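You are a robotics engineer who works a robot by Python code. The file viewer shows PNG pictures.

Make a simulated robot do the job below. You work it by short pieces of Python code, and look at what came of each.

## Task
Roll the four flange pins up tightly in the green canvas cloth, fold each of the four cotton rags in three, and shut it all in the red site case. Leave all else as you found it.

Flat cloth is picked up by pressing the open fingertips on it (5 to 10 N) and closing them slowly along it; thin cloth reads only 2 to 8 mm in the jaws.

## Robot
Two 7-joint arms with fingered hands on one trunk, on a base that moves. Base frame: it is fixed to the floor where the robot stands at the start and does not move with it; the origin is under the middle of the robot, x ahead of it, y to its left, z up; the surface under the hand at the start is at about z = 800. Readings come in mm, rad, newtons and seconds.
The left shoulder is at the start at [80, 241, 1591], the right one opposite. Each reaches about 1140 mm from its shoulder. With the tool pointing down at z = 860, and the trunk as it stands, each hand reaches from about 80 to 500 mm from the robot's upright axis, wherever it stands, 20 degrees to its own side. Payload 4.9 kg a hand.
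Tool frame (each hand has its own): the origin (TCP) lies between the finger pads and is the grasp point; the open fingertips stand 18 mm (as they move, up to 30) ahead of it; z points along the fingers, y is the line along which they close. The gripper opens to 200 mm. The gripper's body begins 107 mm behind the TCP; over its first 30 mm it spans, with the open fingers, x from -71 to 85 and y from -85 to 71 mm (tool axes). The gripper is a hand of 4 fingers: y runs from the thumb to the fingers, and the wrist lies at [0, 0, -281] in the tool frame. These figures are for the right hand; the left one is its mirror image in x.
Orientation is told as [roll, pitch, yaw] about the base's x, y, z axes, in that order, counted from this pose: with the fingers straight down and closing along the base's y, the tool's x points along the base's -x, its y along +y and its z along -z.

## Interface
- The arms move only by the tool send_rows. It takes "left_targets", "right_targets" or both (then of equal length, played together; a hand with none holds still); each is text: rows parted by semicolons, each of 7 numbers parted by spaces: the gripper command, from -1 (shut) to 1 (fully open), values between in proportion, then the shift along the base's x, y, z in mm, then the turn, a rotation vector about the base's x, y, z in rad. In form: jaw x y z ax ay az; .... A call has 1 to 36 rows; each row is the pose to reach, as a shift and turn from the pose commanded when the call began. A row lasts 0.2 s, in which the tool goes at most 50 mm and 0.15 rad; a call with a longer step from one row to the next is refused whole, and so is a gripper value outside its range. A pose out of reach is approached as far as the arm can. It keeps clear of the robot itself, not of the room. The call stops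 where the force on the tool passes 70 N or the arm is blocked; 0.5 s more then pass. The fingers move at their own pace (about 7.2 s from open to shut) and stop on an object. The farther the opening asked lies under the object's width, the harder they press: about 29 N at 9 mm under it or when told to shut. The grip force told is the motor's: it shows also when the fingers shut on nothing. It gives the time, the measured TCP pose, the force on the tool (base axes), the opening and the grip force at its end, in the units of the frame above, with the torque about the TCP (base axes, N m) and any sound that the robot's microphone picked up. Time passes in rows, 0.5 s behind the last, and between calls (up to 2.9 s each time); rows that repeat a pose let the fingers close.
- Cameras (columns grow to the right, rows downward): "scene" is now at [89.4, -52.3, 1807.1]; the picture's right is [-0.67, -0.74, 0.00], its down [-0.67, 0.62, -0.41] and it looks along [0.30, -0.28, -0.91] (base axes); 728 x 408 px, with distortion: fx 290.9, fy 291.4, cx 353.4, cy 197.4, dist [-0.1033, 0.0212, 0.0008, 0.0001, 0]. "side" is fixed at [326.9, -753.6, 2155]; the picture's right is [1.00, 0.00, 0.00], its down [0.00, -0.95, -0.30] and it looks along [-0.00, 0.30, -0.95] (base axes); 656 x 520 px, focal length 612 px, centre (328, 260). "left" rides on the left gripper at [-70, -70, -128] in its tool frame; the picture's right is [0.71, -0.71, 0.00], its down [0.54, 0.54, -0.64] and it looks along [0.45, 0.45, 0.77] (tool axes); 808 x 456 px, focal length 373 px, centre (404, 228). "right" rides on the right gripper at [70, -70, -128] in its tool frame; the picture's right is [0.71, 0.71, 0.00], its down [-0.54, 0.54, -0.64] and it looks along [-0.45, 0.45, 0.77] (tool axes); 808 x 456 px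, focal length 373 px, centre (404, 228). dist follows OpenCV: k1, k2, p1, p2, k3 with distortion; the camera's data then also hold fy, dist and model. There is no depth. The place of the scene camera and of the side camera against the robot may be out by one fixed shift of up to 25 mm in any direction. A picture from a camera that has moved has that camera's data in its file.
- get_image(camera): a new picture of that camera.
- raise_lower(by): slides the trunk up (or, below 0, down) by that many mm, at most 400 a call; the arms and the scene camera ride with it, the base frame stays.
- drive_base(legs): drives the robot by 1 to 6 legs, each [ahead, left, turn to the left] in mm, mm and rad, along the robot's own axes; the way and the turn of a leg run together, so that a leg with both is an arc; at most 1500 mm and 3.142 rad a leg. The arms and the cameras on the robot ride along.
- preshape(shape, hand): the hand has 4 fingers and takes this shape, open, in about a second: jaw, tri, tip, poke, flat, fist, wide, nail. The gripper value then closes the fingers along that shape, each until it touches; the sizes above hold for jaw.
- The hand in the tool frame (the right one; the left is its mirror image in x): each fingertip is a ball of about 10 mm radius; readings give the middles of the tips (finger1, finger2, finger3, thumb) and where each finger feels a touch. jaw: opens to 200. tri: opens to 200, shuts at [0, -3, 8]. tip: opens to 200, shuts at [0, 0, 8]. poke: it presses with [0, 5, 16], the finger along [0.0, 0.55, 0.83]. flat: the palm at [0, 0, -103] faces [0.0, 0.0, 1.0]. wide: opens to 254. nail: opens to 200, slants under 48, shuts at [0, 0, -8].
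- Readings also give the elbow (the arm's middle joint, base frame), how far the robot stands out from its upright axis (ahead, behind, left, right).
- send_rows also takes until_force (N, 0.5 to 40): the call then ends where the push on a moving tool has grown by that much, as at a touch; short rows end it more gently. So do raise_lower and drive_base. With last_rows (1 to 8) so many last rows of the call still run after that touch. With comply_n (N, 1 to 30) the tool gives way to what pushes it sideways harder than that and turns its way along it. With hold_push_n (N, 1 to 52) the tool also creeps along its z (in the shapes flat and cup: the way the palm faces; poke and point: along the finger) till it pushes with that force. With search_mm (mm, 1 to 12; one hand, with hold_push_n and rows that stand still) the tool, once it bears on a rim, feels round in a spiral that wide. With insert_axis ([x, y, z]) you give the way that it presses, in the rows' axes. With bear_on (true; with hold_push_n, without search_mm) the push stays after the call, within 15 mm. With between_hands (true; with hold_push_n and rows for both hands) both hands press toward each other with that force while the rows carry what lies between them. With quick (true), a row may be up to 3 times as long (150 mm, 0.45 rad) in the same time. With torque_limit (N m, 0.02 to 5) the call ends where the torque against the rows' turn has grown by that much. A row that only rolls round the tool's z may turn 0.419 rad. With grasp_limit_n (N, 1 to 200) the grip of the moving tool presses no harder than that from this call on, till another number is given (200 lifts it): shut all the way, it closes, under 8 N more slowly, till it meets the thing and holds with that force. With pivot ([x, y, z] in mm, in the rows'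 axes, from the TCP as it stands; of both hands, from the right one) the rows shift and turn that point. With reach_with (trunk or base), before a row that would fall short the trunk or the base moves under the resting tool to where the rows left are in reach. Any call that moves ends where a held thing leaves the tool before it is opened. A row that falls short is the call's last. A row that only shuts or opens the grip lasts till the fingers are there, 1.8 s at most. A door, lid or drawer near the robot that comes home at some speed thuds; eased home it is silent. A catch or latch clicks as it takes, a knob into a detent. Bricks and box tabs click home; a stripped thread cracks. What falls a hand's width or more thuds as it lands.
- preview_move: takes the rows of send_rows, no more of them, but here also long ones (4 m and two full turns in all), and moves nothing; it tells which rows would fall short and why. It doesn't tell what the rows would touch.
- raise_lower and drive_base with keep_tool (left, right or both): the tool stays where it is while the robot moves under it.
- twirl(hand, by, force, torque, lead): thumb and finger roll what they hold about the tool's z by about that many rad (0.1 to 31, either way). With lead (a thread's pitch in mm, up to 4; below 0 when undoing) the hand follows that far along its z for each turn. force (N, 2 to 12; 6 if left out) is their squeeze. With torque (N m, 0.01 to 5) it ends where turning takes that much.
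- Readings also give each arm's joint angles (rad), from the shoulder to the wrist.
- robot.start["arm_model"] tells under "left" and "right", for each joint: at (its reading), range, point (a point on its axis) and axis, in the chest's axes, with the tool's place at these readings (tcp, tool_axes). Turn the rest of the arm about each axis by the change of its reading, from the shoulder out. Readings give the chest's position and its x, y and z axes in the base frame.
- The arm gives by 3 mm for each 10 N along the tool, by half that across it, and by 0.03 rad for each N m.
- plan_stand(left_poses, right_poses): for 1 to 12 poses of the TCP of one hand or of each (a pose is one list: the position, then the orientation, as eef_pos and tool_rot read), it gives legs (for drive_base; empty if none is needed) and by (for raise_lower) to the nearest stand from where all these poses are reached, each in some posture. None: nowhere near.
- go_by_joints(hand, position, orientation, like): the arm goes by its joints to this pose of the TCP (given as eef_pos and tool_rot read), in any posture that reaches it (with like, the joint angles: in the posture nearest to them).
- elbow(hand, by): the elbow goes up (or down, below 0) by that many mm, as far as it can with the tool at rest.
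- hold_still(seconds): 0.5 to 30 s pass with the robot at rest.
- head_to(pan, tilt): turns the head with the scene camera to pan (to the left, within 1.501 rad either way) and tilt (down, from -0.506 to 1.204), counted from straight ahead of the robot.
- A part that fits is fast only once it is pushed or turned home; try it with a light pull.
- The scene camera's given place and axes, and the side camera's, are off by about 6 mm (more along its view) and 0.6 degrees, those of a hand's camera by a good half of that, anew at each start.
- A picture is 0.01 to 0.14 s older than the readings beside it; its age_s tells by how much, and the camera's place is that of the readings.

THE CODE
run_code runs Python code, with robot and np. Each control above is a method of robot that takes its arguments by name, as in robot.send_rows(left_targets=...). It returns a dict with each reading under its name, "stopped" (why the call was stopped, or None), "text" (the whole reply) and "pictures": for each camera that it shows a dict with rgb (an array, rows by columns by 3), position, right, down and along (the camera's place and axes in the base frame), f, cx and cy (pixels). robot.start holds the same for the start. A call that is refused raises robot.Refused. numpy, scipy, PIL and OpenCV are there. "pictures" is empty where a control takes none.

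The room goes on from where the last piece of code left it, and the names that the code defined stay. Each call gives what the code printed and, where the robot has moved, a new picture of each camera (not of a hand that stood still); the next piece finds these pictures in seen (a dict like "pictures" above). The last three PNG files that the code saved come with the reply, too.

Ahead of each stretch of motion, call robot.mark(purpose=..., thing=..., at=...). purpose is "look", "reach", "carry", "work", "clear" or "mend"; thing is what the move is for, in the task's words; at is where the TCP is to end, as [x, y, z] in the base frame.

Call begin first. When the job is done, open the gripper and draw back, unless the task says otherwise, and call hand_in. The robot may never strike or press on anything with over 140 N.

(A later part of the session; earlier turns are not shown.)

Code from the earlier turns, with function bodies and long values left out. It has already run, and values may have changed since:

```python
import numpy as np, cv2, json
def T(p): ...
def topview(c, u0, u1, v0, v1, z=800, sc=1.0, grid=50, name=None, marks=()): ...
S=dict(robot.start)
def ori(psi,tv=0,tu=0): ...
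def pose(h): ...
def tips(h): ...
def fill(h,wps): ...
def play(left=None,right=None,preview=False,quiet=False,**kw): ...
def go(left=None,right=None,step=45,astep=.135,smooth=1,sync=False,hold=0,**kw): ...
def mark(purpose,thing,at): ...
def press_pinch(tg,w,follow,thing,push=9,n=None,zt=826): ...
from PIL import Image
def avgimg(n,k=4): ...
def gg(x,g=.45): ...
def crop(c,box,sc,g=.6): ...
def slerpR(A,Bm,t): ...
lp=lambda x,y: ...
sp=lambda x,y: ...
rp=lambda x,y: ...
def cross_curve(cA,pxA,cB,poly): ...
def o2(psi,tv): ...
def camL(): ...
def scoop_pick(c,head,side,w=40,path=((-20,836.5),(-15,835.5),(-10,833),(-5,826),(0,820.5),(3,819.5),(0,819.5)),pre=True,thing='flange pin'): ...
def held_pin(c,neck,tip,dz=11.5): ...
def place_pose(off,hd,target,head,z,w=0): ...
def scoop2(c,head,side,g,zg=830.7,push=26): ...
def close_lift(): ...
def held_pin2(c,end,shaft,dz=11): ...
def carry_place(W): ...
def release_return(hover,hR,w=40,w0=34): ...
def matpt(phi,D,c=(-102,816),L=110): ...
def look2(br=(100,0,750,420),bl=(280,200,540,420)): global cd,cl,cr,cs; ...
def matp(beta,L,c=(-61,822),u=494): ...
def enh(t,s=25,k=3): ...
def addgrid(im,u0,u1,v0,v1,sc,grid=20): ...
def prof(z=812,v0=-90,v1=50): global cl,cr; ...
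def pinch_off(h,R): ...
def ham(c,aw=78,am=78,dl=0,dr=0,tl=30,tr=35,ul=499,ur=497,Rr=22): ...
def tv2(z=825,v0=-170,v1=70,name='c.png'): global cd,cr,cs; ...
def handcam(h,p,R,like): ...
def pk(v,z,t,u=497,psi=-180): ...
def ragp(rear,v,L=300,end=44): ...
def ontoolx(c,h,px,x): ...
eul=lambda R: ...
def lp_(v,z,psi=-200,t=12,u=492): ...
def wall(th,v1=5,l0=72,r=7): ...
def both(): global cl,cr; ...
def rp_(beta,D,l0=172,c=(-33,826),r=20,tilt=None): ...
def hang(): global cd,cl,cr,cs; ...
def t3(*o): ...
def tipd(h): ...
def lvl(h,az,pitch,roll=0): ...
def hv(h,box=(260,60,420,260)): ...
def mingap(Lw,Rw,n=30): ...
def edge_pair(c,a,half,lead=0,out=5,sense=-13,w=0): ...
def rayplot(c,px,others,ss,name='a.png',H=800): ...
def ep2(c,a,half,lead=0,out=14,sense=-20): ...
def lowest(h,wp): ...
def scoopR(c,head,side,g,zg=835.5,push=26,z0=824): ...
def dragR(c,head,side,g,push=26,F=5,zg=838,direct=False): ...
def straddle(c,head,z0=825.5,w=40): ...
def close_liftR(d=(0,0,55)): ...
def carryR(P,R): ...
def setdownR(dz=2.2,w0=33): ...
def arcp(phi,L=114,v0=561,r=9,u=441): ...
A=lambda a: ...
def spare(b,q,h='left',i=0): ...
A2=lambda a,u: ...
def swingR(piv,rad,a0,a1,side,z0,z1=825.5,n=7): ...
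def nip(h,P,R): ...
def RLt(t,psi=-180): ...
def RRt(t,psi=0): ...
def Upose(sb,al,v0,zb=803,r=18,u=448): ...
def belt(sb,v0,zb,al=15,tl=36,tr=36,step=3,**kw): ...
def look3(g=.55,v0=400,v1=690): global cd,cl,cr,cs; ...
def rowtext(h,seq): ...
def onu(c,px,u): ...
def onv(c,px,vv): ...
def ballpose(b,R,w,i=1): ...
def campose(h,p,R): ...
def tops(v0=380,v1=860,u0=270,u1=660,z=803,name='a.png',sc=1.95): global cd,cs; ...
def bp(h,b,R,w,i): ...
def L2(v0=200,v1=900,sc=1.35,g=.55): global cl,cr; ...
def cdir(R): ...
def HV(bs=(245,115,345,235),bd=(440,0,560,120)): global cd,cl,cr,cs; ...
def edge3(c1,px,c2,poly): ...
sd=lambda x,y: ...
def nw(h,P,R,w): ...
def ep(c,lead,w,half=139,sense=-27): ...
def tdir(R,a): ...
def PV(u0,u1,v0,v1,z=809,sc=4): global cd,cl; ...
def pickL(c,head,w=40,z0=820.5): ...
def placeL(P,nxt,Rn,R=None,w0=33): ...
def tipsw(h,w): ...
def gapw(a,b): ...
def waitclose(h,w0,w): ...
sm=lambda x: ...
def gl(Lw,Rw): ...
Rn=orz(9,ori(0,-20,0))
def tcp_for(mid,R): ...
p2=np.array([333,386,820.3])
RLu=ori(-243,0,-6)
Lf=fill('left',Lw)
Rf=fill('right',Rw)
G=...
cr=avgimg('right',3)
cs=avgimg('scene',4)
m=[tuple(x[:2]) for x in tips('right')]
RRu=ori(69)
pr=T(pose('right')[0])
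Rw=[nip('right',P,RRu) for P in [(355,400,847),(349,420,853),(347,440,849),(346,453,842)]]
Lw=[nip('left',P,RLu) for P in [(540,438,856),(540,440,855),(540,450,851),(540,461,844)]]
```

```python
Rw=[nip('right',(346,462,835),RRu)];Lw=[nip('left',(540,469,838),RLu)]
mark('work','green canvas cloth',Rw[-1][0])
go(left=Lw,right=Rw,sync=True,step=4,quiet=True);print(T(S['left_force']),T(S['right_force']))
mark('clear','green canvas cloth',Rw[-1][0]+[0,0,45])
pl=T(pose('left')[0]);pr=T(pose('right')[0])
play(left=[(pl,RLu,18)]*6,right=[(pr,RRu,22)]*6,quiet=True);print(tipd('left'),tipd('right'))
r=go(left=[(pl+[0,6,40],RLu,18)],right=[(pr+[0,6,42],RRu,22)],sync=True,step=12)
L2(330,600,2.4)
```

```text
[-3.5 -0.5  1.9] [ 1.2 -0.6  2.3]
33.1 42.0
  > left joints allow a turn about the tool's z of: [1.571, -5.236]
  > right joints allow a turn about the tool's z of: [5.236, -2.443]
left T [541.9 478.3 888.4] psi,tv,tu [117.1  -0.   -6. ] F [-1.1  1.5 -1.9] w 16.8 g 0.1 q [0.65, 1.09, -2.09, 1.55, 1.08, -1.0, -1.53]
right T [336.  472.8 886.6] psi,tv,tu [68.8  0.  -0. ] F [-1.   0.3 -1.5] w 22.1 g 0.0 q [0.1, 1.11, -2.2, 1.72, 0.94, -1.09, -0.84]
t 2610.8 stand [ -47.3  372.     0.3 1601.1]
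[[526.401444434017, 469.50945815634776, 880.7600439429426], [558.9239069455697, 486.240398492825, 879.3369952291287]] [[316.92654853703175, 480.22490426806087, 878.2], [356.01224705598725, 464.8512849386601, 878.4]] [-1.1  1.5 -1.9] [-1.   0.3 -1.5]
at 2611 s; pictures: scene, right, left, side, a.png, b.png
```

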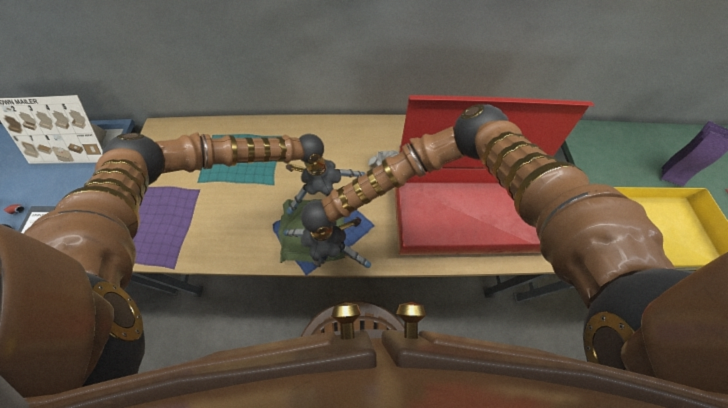

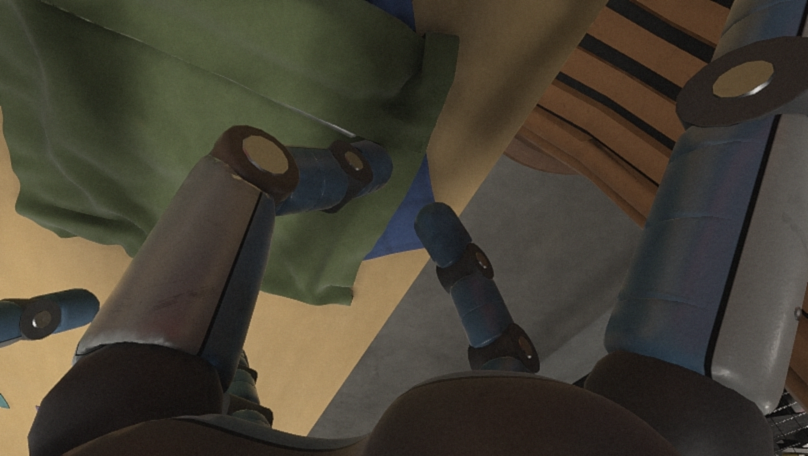

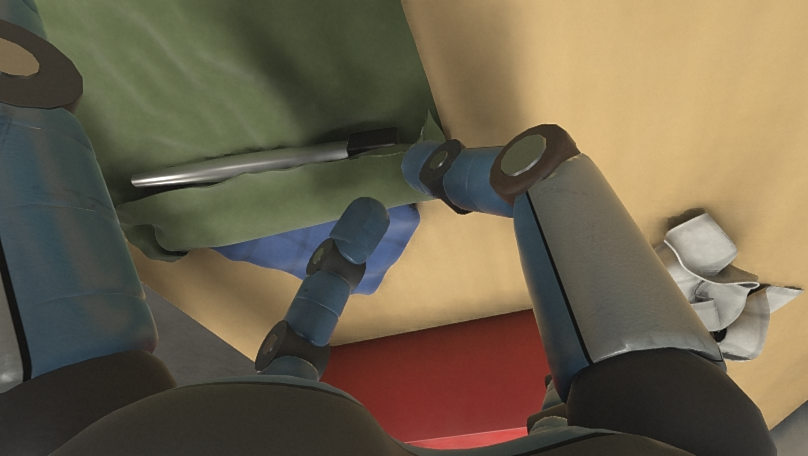

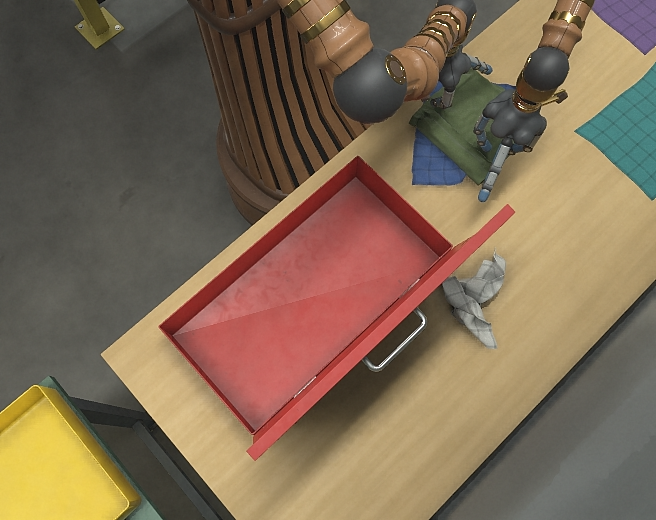

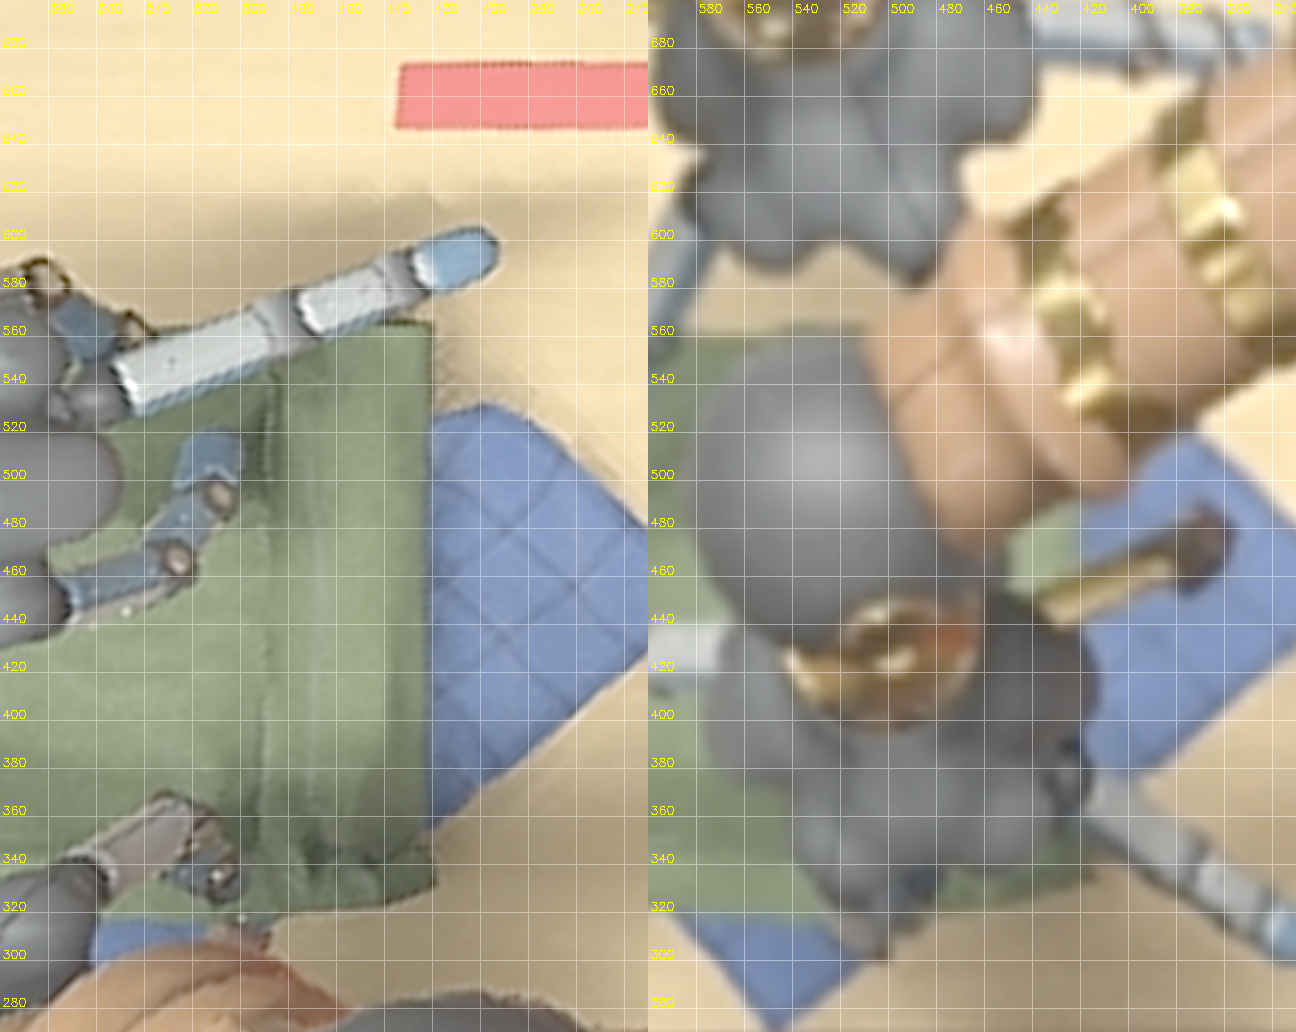

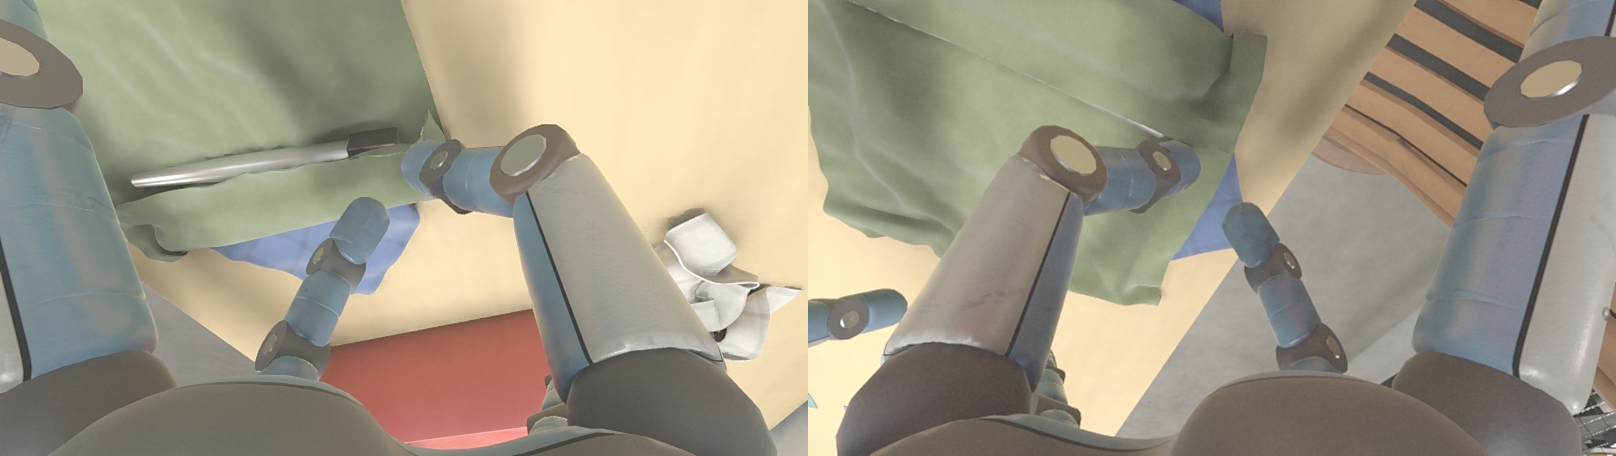

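```python
Lw=[((520,560,895),ori(-228),30),((470,635,885),ori(-195),44),((449,652,862),ori(-180),45)]
Rw=[((350,430,900),ori(55),30),((420,375,892),ori(18),44),((455,354,860),ori(0),45)]
print(min(mingap(Lw,Rw)))
mark('reach','blue cotton rag',(455,354,826))
r=go(left=Lw,right=Rw,sync=True,step=30,hold=1)
cl=camL();cr=avgimg('right',3);cd=avgimg('side',4);m=[tuple(x[:2]) for h in ('left','right') for x in tips(h)]
Image.fromarray(np.hstack([gg(topview(cl,370,530,580,730,z=805,sc=5,grid=10,marks=m),.5),gg(topview(cr,375,535,290,440,z=804,sc=5,grid=10,marks=m),.5)])).save('a.png')
```

```text
(8, 214)
  > left joints allow a turn about the tool's z of: [2.793, -4.363]
  > right joints allow a turn about the tool's z of: [4.014, -3.142]
left T [448.6 651.4 861.3] psi,tv,tu [179.9   0.   -0.3] F [-1.2  1.1 -0.8] w 44.1 g 0.1 q [1.16, 0.99, -2.21, 1.74, 0.82, -1.16, -0.63]
right T [455.2 354.1 859.5] psi,tv,tu [ 0.3  0.2 -0.3] F [ 0.1  0.4 -0.3] w 43.7 g 0.0 q [0.49, 0.98, -2.11, 1.6, 0.9, -1.15, -0.14]
t 2614.4 stand [ -47.3  372.     0.3 1600.4]
at 2614 s; pictures: scene, right, left, side, a.png
```

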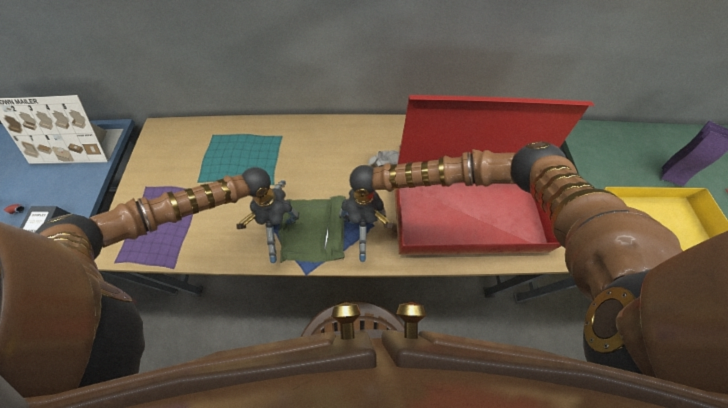

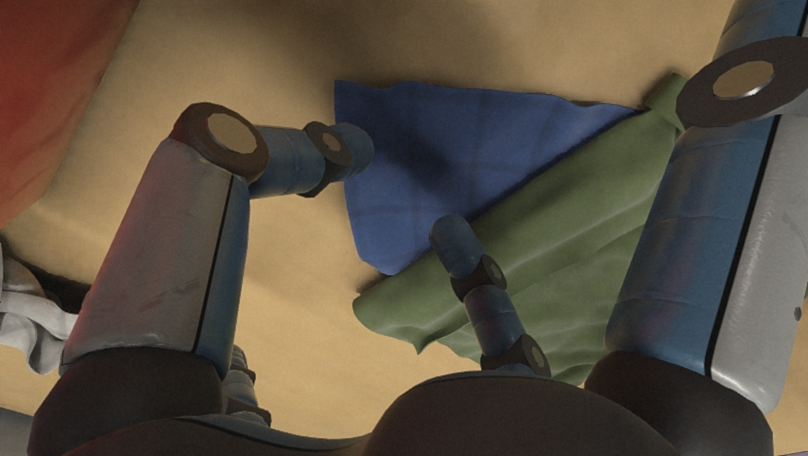

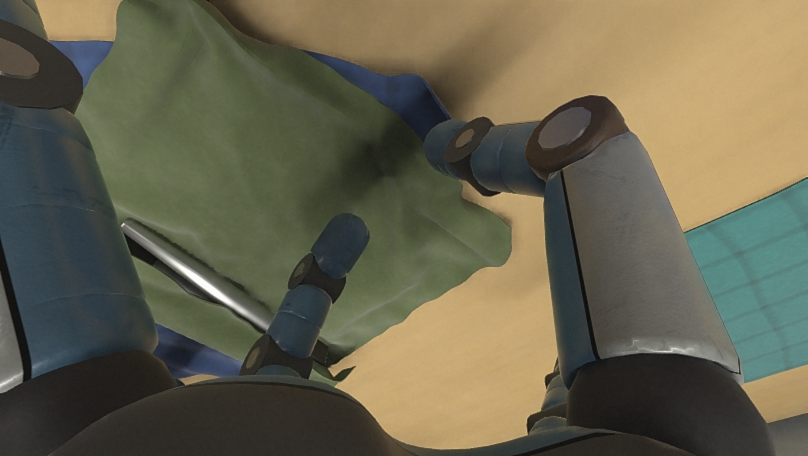

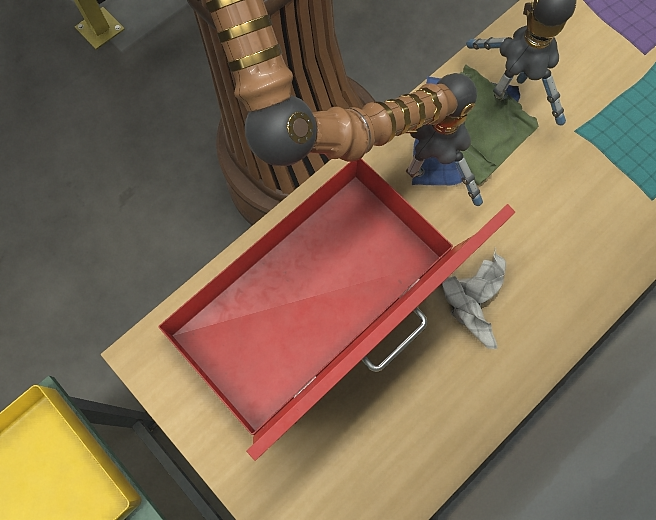

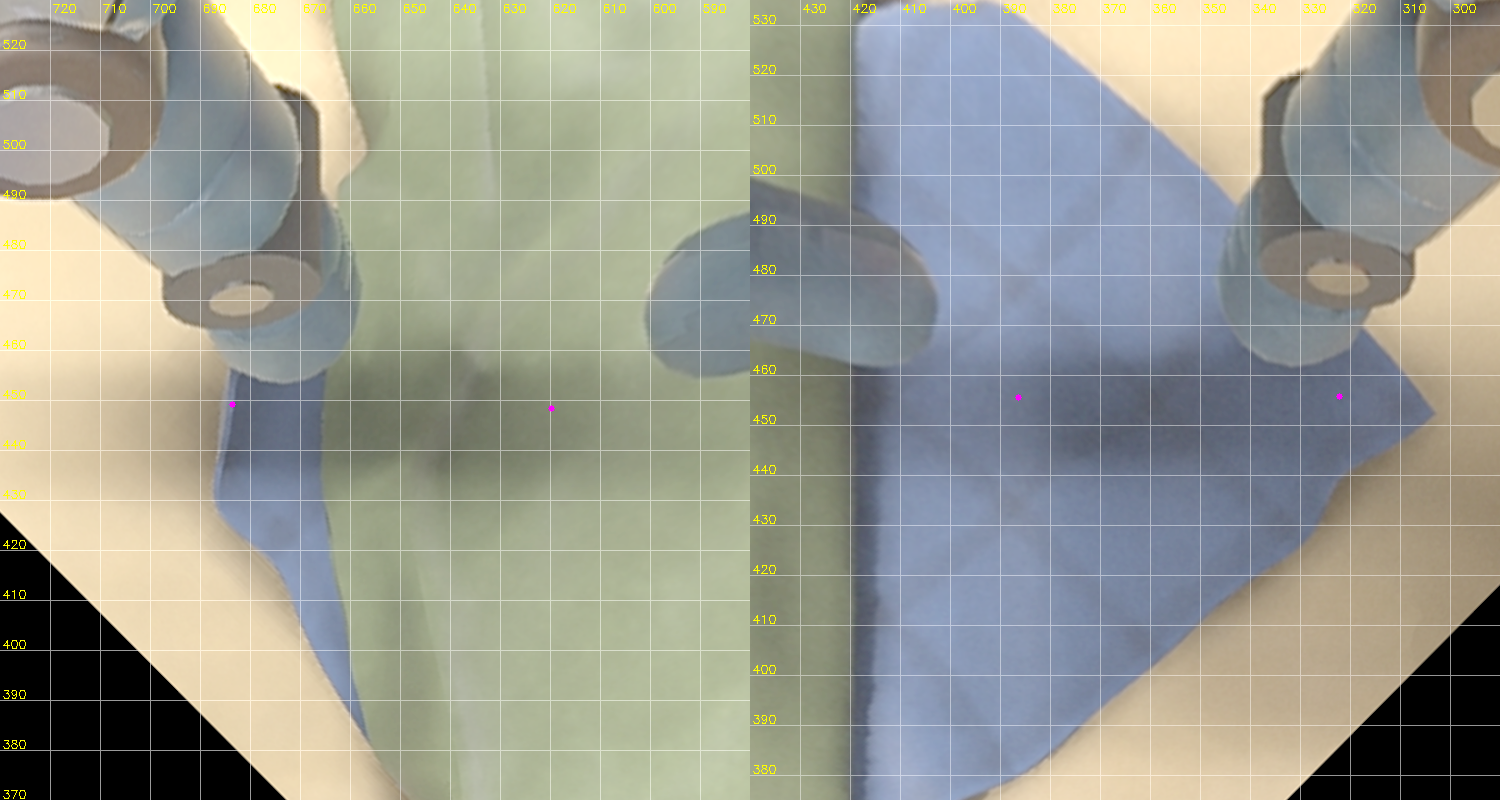

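```python
go(left=[((447,673,845),ori(-180),41)],right=[((453,353,845),ori(0),44)],step=14,quiet=True)
press_pinch({'left':((447,673),ori(-180),(0,-1)),'right':((453,353),ori(0),(0,1))},42,16,'blue cotton rag',push=11,zt=828)
print(tipd('left'),tipd('right'))
pl=T(pose('left')[0]);pr=T(pose('right')[0])
r=go(left=[(pl+[0,-4,24],ori(-180),0)],right=[(pr+[0,5,22],ori(0),0)],sync=True,step=6,grasp_limit_n=13)
look3(v0=380,v1=690)
```

```text
{'left': (np.float64(819.0), np.float64(11.1)), 'right': (np.float64(819.1), np.float64(9.8))}
  > left_mean force: [2.86, 5.58, 11.82]
  > left_touch: [-, -, -, [-0.3, -10.1, 20.0]]
  > right_mean force: [-2.5, -1.29, 11.32]
  > right_touch: [-, [-0.8, 11.7, 20.3], -, -]
  > left joints allow a turn about the tool's z of: [2.618, -4.363]
  > right joints allow a turn about the tool's z of: [3.84, -3.142]
left T [447.9 658.9 819.6] psi,tv,tu [-179.7    0.     0.3] F [-1.7  5.5 11.4] w 0.0 g 6.6 q [1.14, 0.94, -2.23, 1.63, 0.79, -1.1, -0.66]
right T [453.8 369.3 819.9] psi,tv,tu [-0.4 -0.1 -0.2] F [-0.9 -2.3 10.7] w 0.0 g 6.4 q [0.43, 0.92, -2.09, 1.48, 0.87, -1.11, -0.16]
t 2621.4 stand [ -47.3  372.     0.3 1600.5]
left [[-130.2, 1.1, -0.5], [0.0, 10.4, 6.8], [132.3, 0.6, -2.5], [0.4, -7.8, 8.9]]
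right [[127.9, 0.3, 0.3], [0.8, 12.1, 9.6], [-124.4, 0.9, 1.7], [0.8, -6.7, 8.1]]
18.3 18.9
  > left joints allow a turn about the tool's z of: [2.793, -4.363]
  > right joints allow a turn about the tool's z of: [3.84, -3.142]
left T [447.1 652.7 839.3] psi,tv,tu [179.9   0.1  -0.1] F [-1.5  1.3 -1.9] w 0.0 g 13.1 q [1.15, 0.96, -2.22, 1.69, 0.8, -1.13, -0.65]
right T [453.  374.3 838.1] psi,tv,tu [0.1 0.1 0.2] F [-0.3 -0.4 -0.4] w 0.0 g 13.7 q [0.44, 0.93, -2.08, 1.53, 0.88, -1.13, -0.15]
t 2623.5 stand [ -47.3  372.     0.3 1600.4]
tipd 18.6 18.3 nips [447.5 651.3 831.3] [452.4 377.2 829.9]
at 2631 s; pictures: scene, right, left, side, a.png, b.png
```

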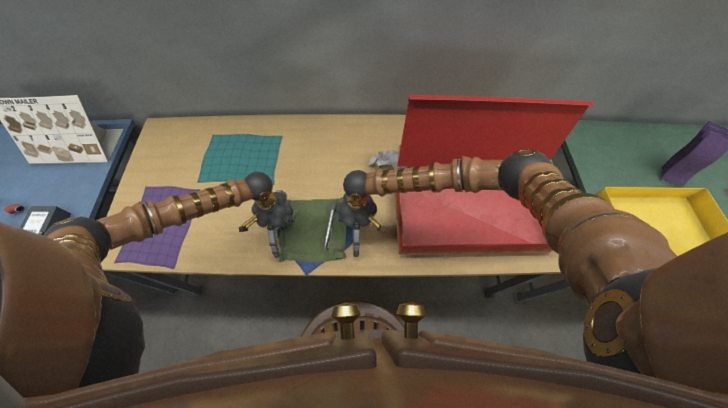

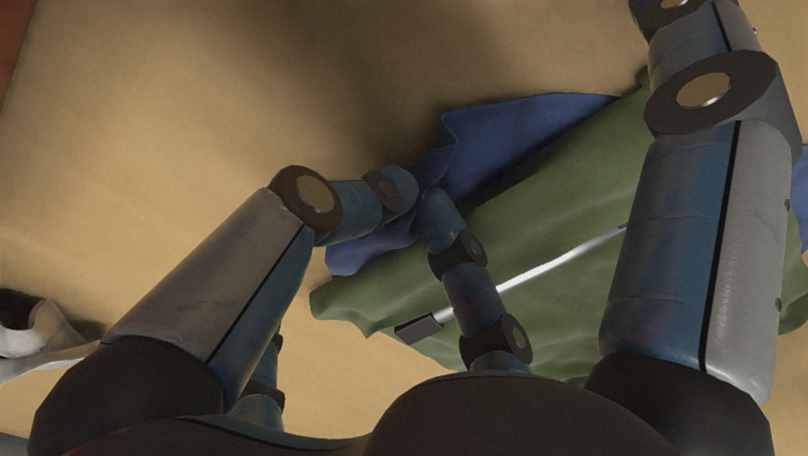

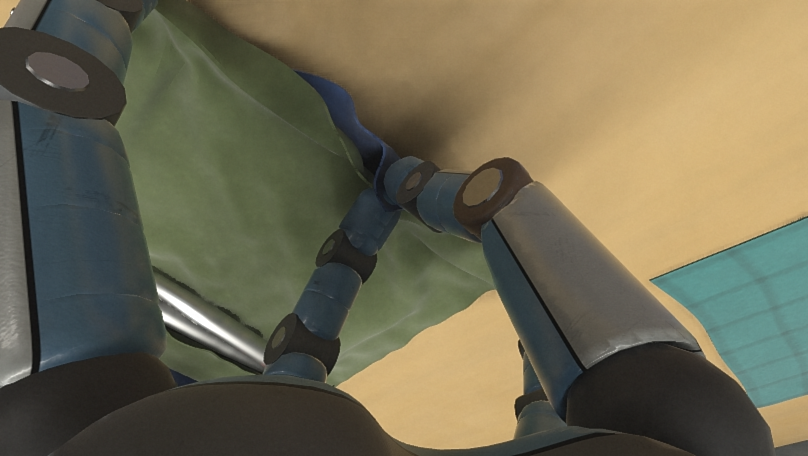

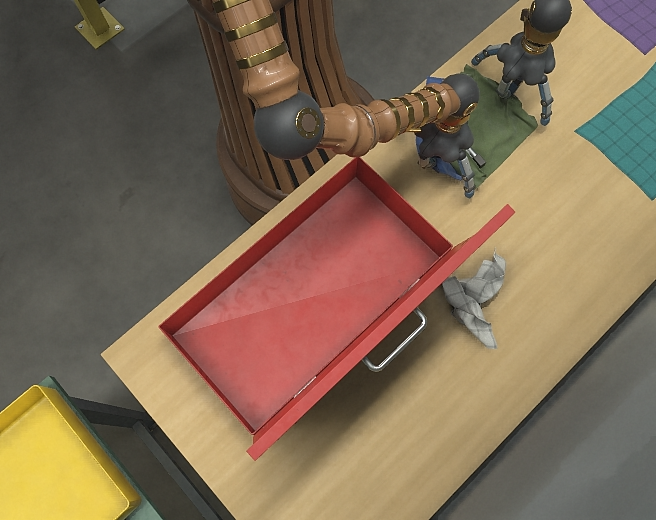

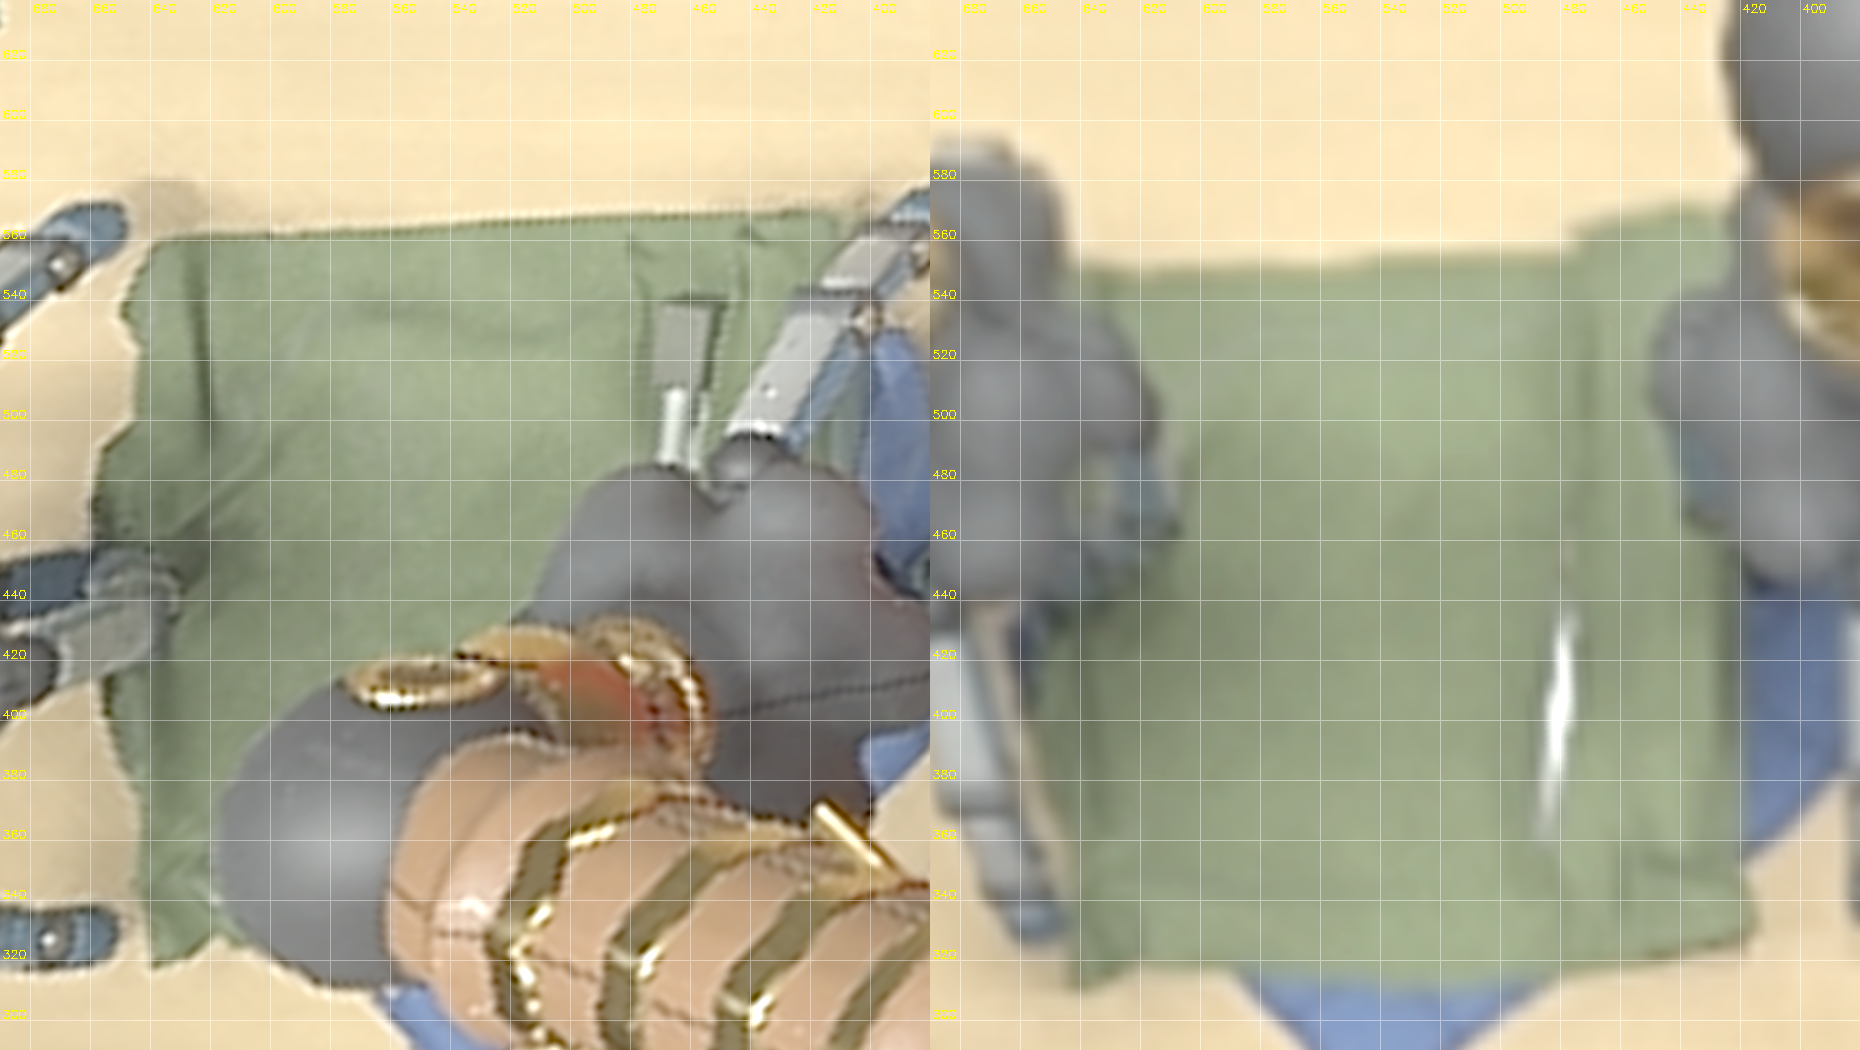

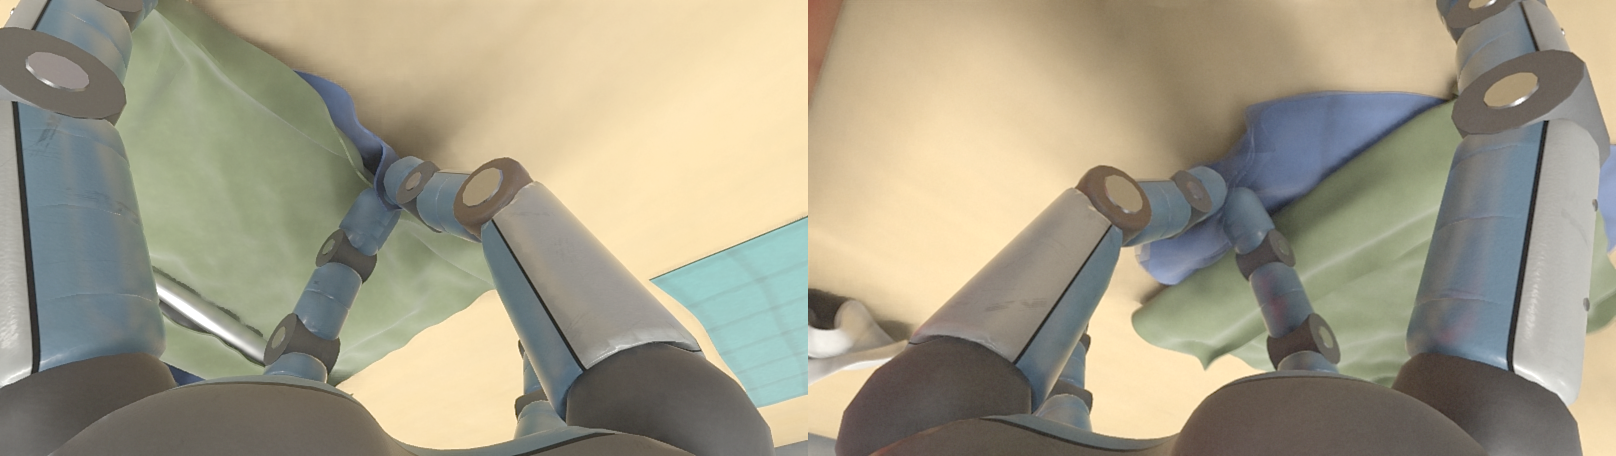

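```python
Image.fromarray(np.hstack([crop(cl,(300,90,480,260),5,.4),crop(cr,(340,110,520,280),5,.4)])).save('a.png')
Image.fromarray(np.hstack([gg(topview(c_,310,590,390,520,z=818,sc=3.4,grid=10),.5) for c_ in (cl,cr,cs,cd)])).save('b.png')
```

```text
at 2631 s; pictures: a.png, b.png
```

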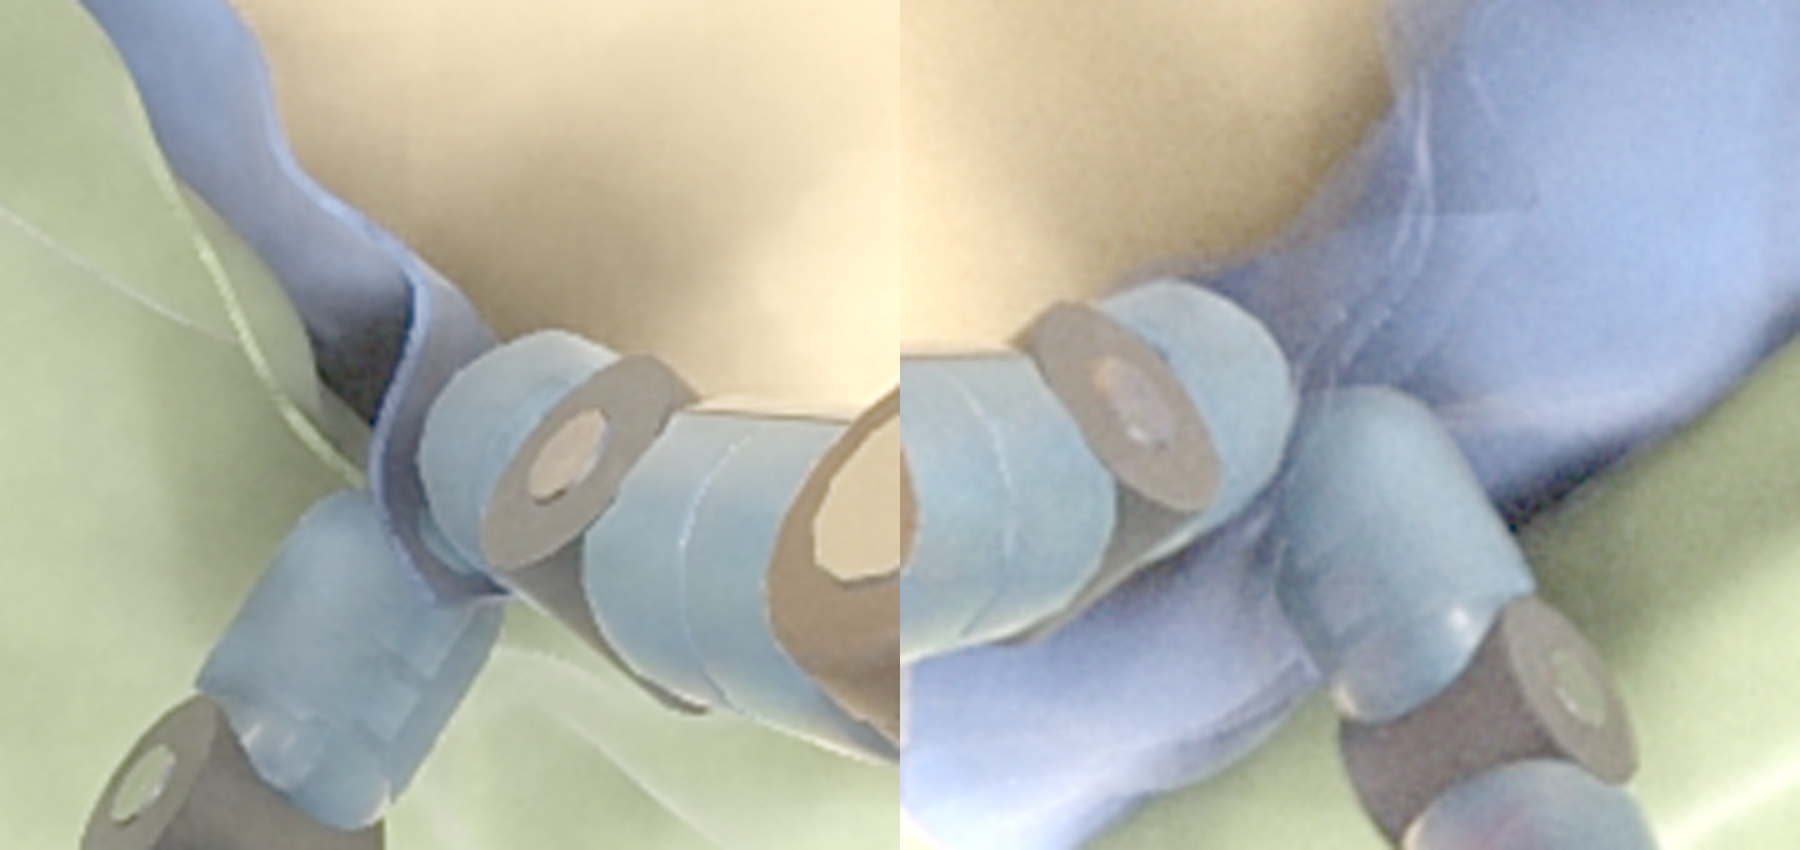

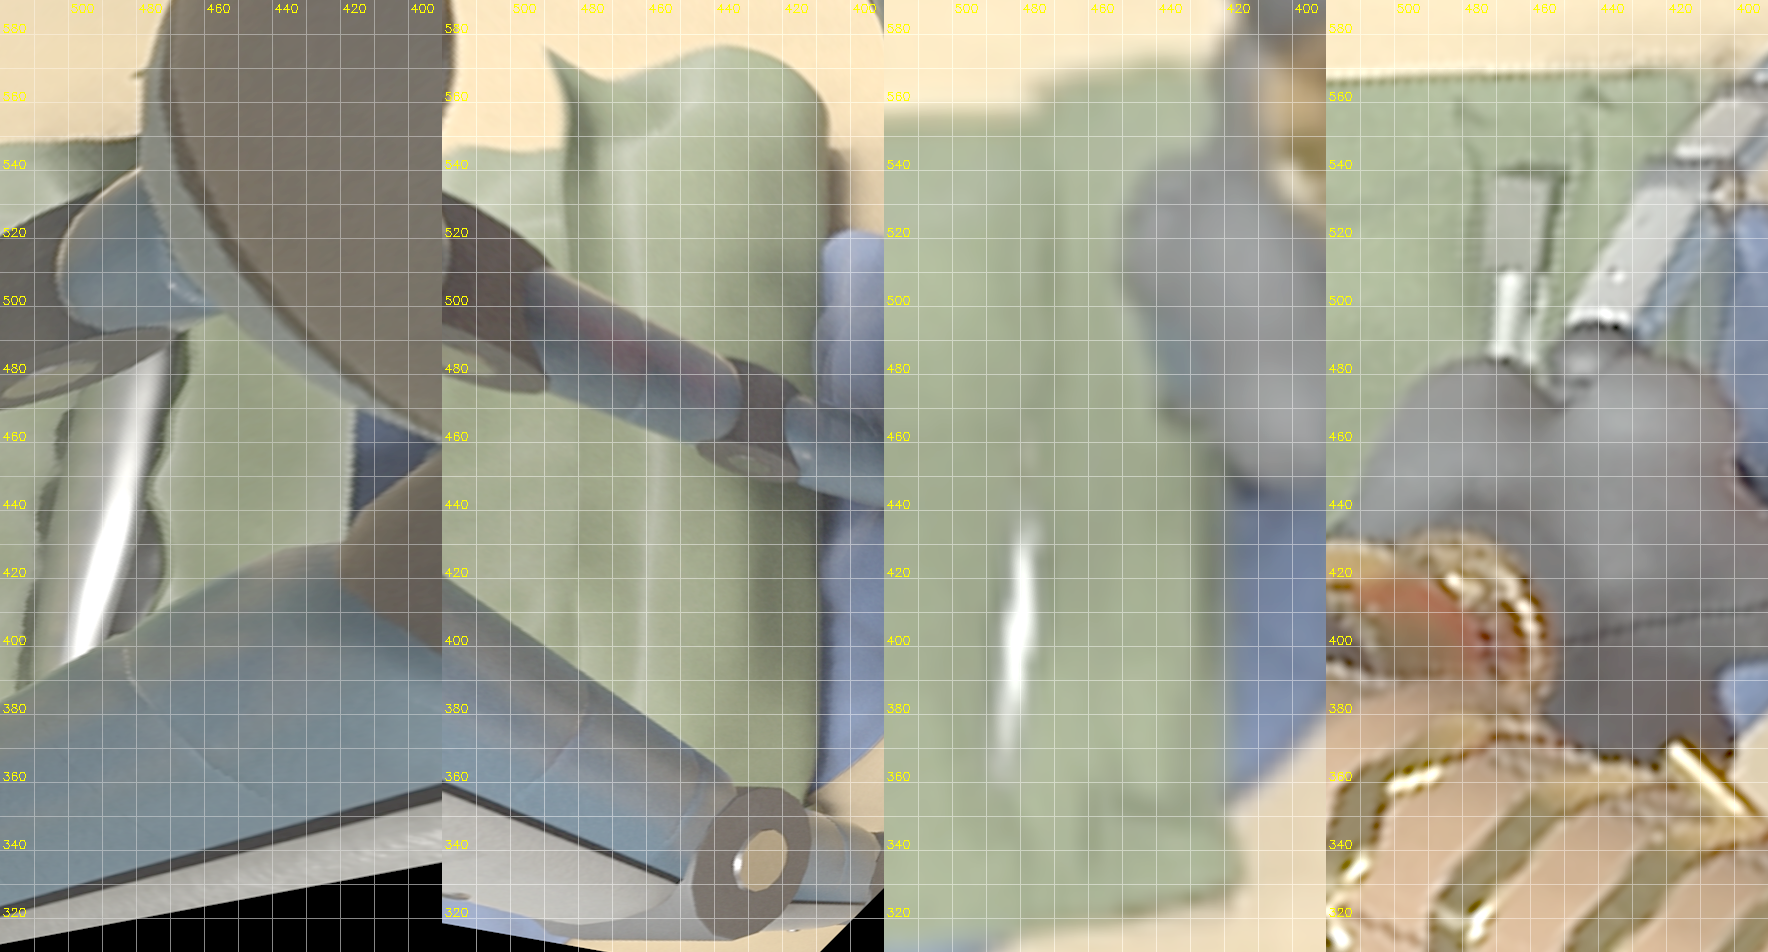

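```python
cl=camL();cr=avgimg('right',2);cs=avgimg('scene',4);cd=avgimg('side',3)
Image.fromarray(np.hstack([gg(topview(c_,310,590,390,520,z=818,sc=3.4,grid=10),.5) for c_ in (cl,cr,cs,cd)])).save('b.png')
Image.fromarray(np.hstack([crop(cl,(100,200,400,420),3.1,.4),crop(cr,(300,140,680,400),2.62,.4)[:681]][:1]+[np.pad(crop(cr,(300,140,680,400),2.6,.4),((0,6),(0,0),(0,0)))])).save('a.png')
```

```text
at 2631 s; pictures: b.png, a.png
```

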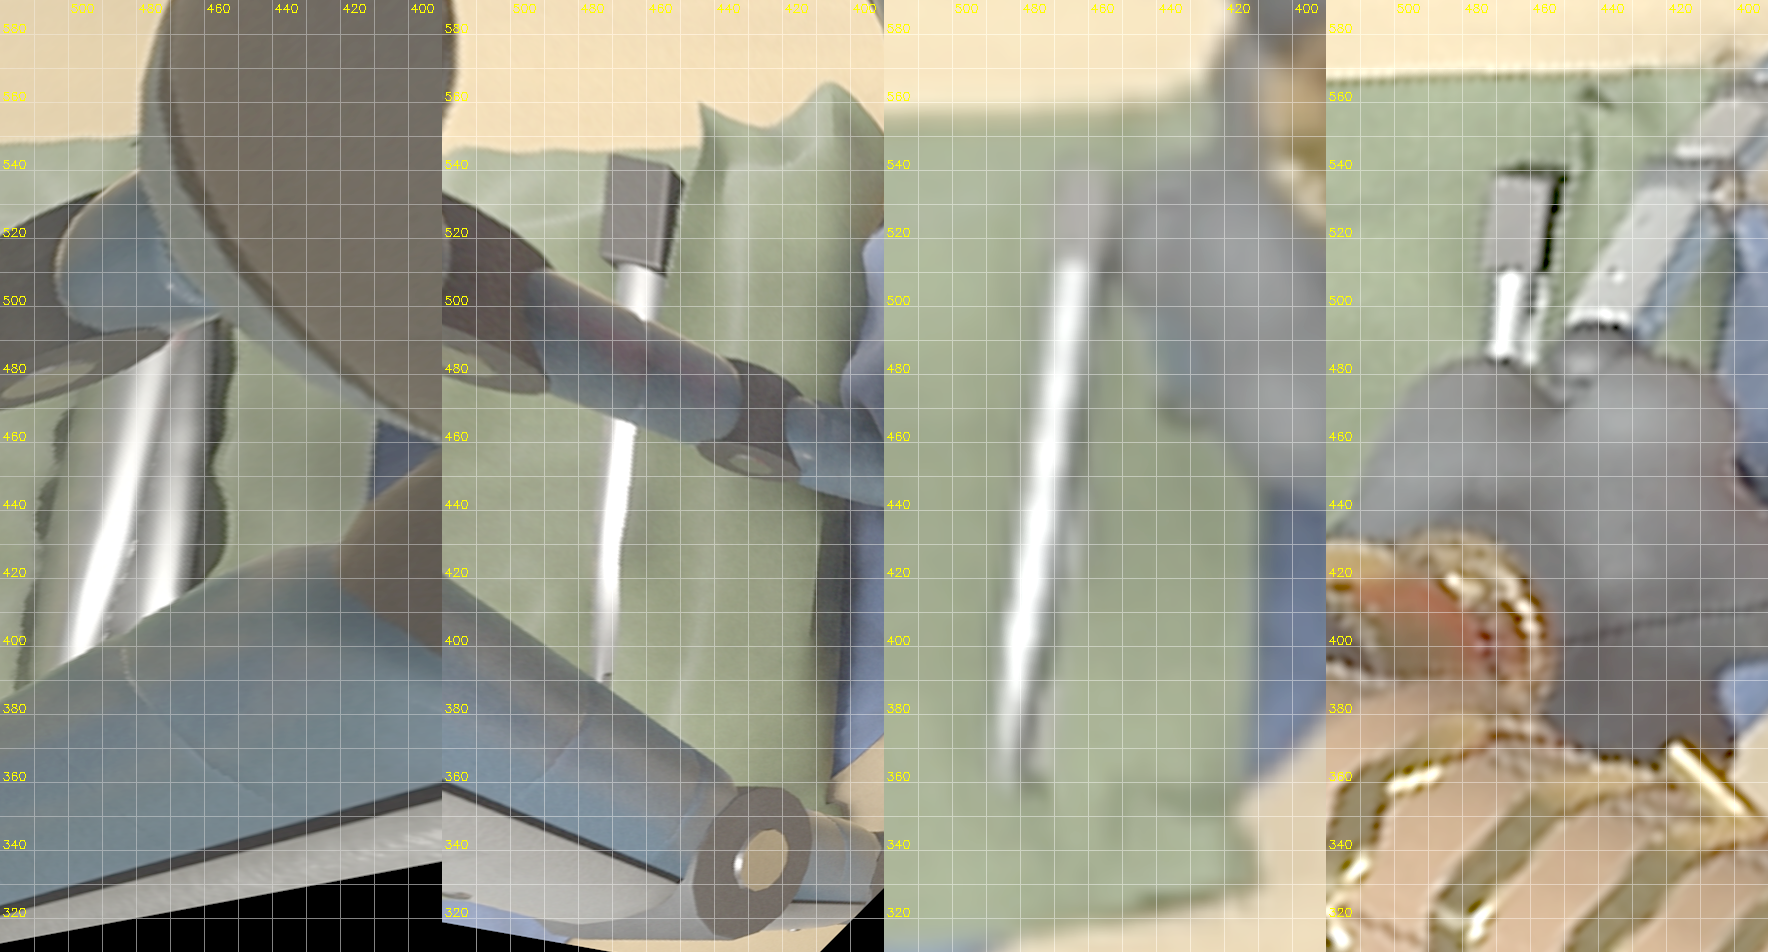

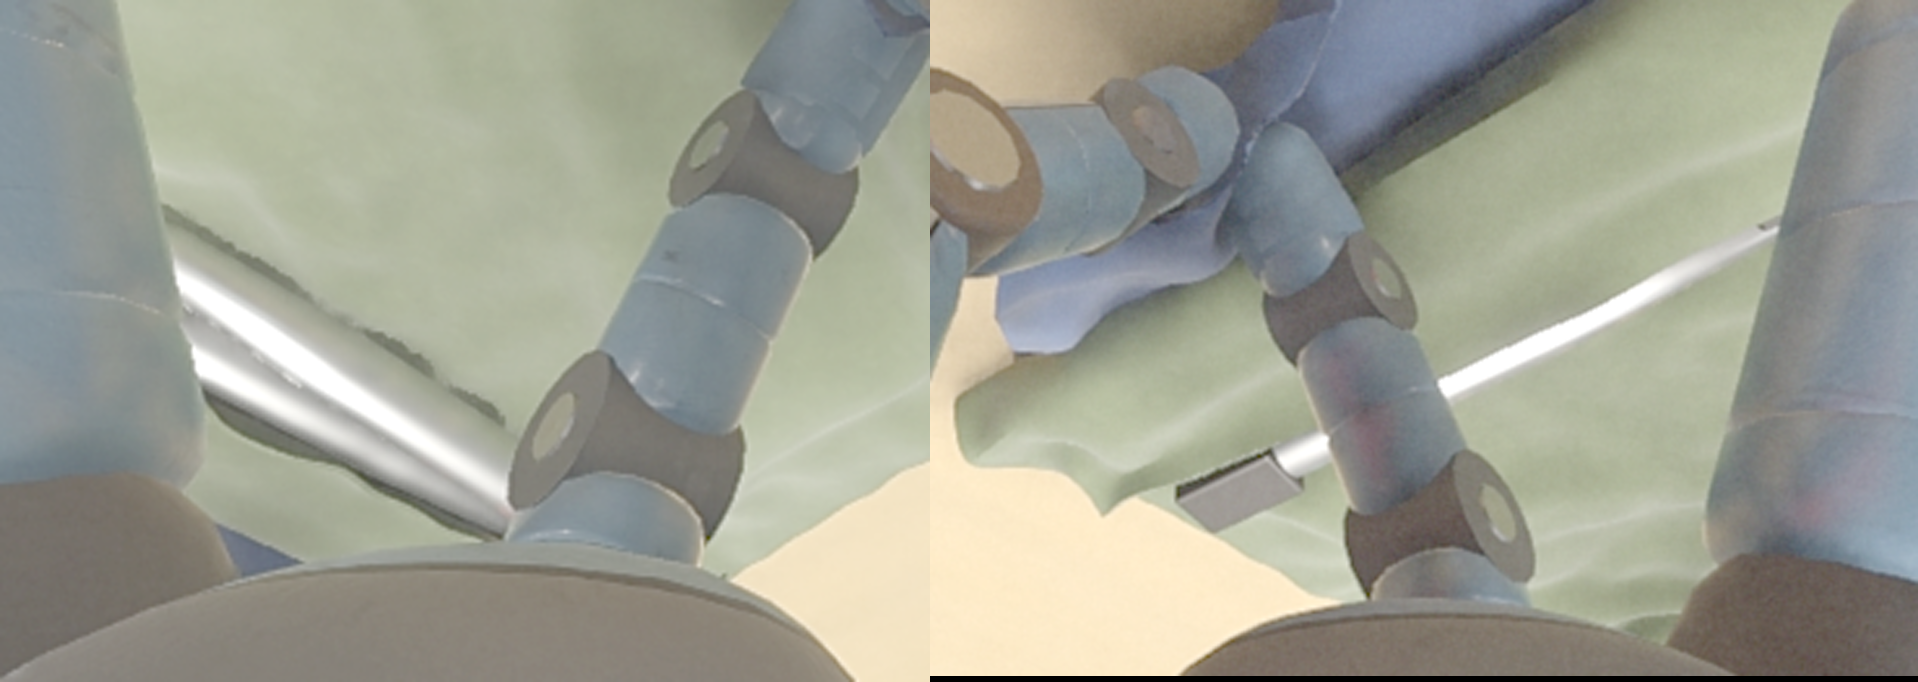

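```python
SR=372;SL=657
a,b=Upose(452,35,452,zb=799,u=449);print(a,b)
Lw=[nip('left',(448,632,895),RLt(12)),nip('left',a,RLt(26))];Rw=[nip('right',(452,390,846),RRt(10)),nip('right',b+[2,4,0],RRt(22))]
g=min(mingap(Lw,Rw));print(g);assert g[0]>=45
mark('work','green canvas cloth',Rw[-1][0])
r=go(left=Lw,right=Rw,sync=True,step=10,astep=.06,hold=2,grasp_limit_n=22)
look3(v0=380,v1=690)
```

```text
[449.  574.4 960.4] [449.  401.3 858.1]
(133, 197)
  > left_mean force: [0.1, 1.4, -1.53]
  > right_mean force: [-0.07, 1.53, -1.4]
  > left joints allow a turn about the tool's z of: [2.269, -4.363]
  > right joints allow a turn about the tool's z of: [4.189, -3.316]
left T [449.  580.  966.9] psi,tv,tu [-179.9    0.1  -26.2] F [-1.   1.  -1.6] w 0.0 g 21.5 q [1.33, 1.02, -2.11, 1.9, 1.22, -1.01, -0.91]
right T [451.8 399.2 864.2] psi,tv,tu [-0.   0.3 21.8] F [-1.1  1.  -1.4] w 0.0 g 22.1 q [0.68, 0.92, -2.13, 1.63, 0.96, -0.81, -0.35]
t 2634.9 stand [ -47.3  372.     0.3 1600.7]
tipd 18.3 18.3 nips [449.2 575.2 960.7] [449.1 405.6 858.5]
at 2635 s; pictures: scene, right, left, side, a.png, b.png
```

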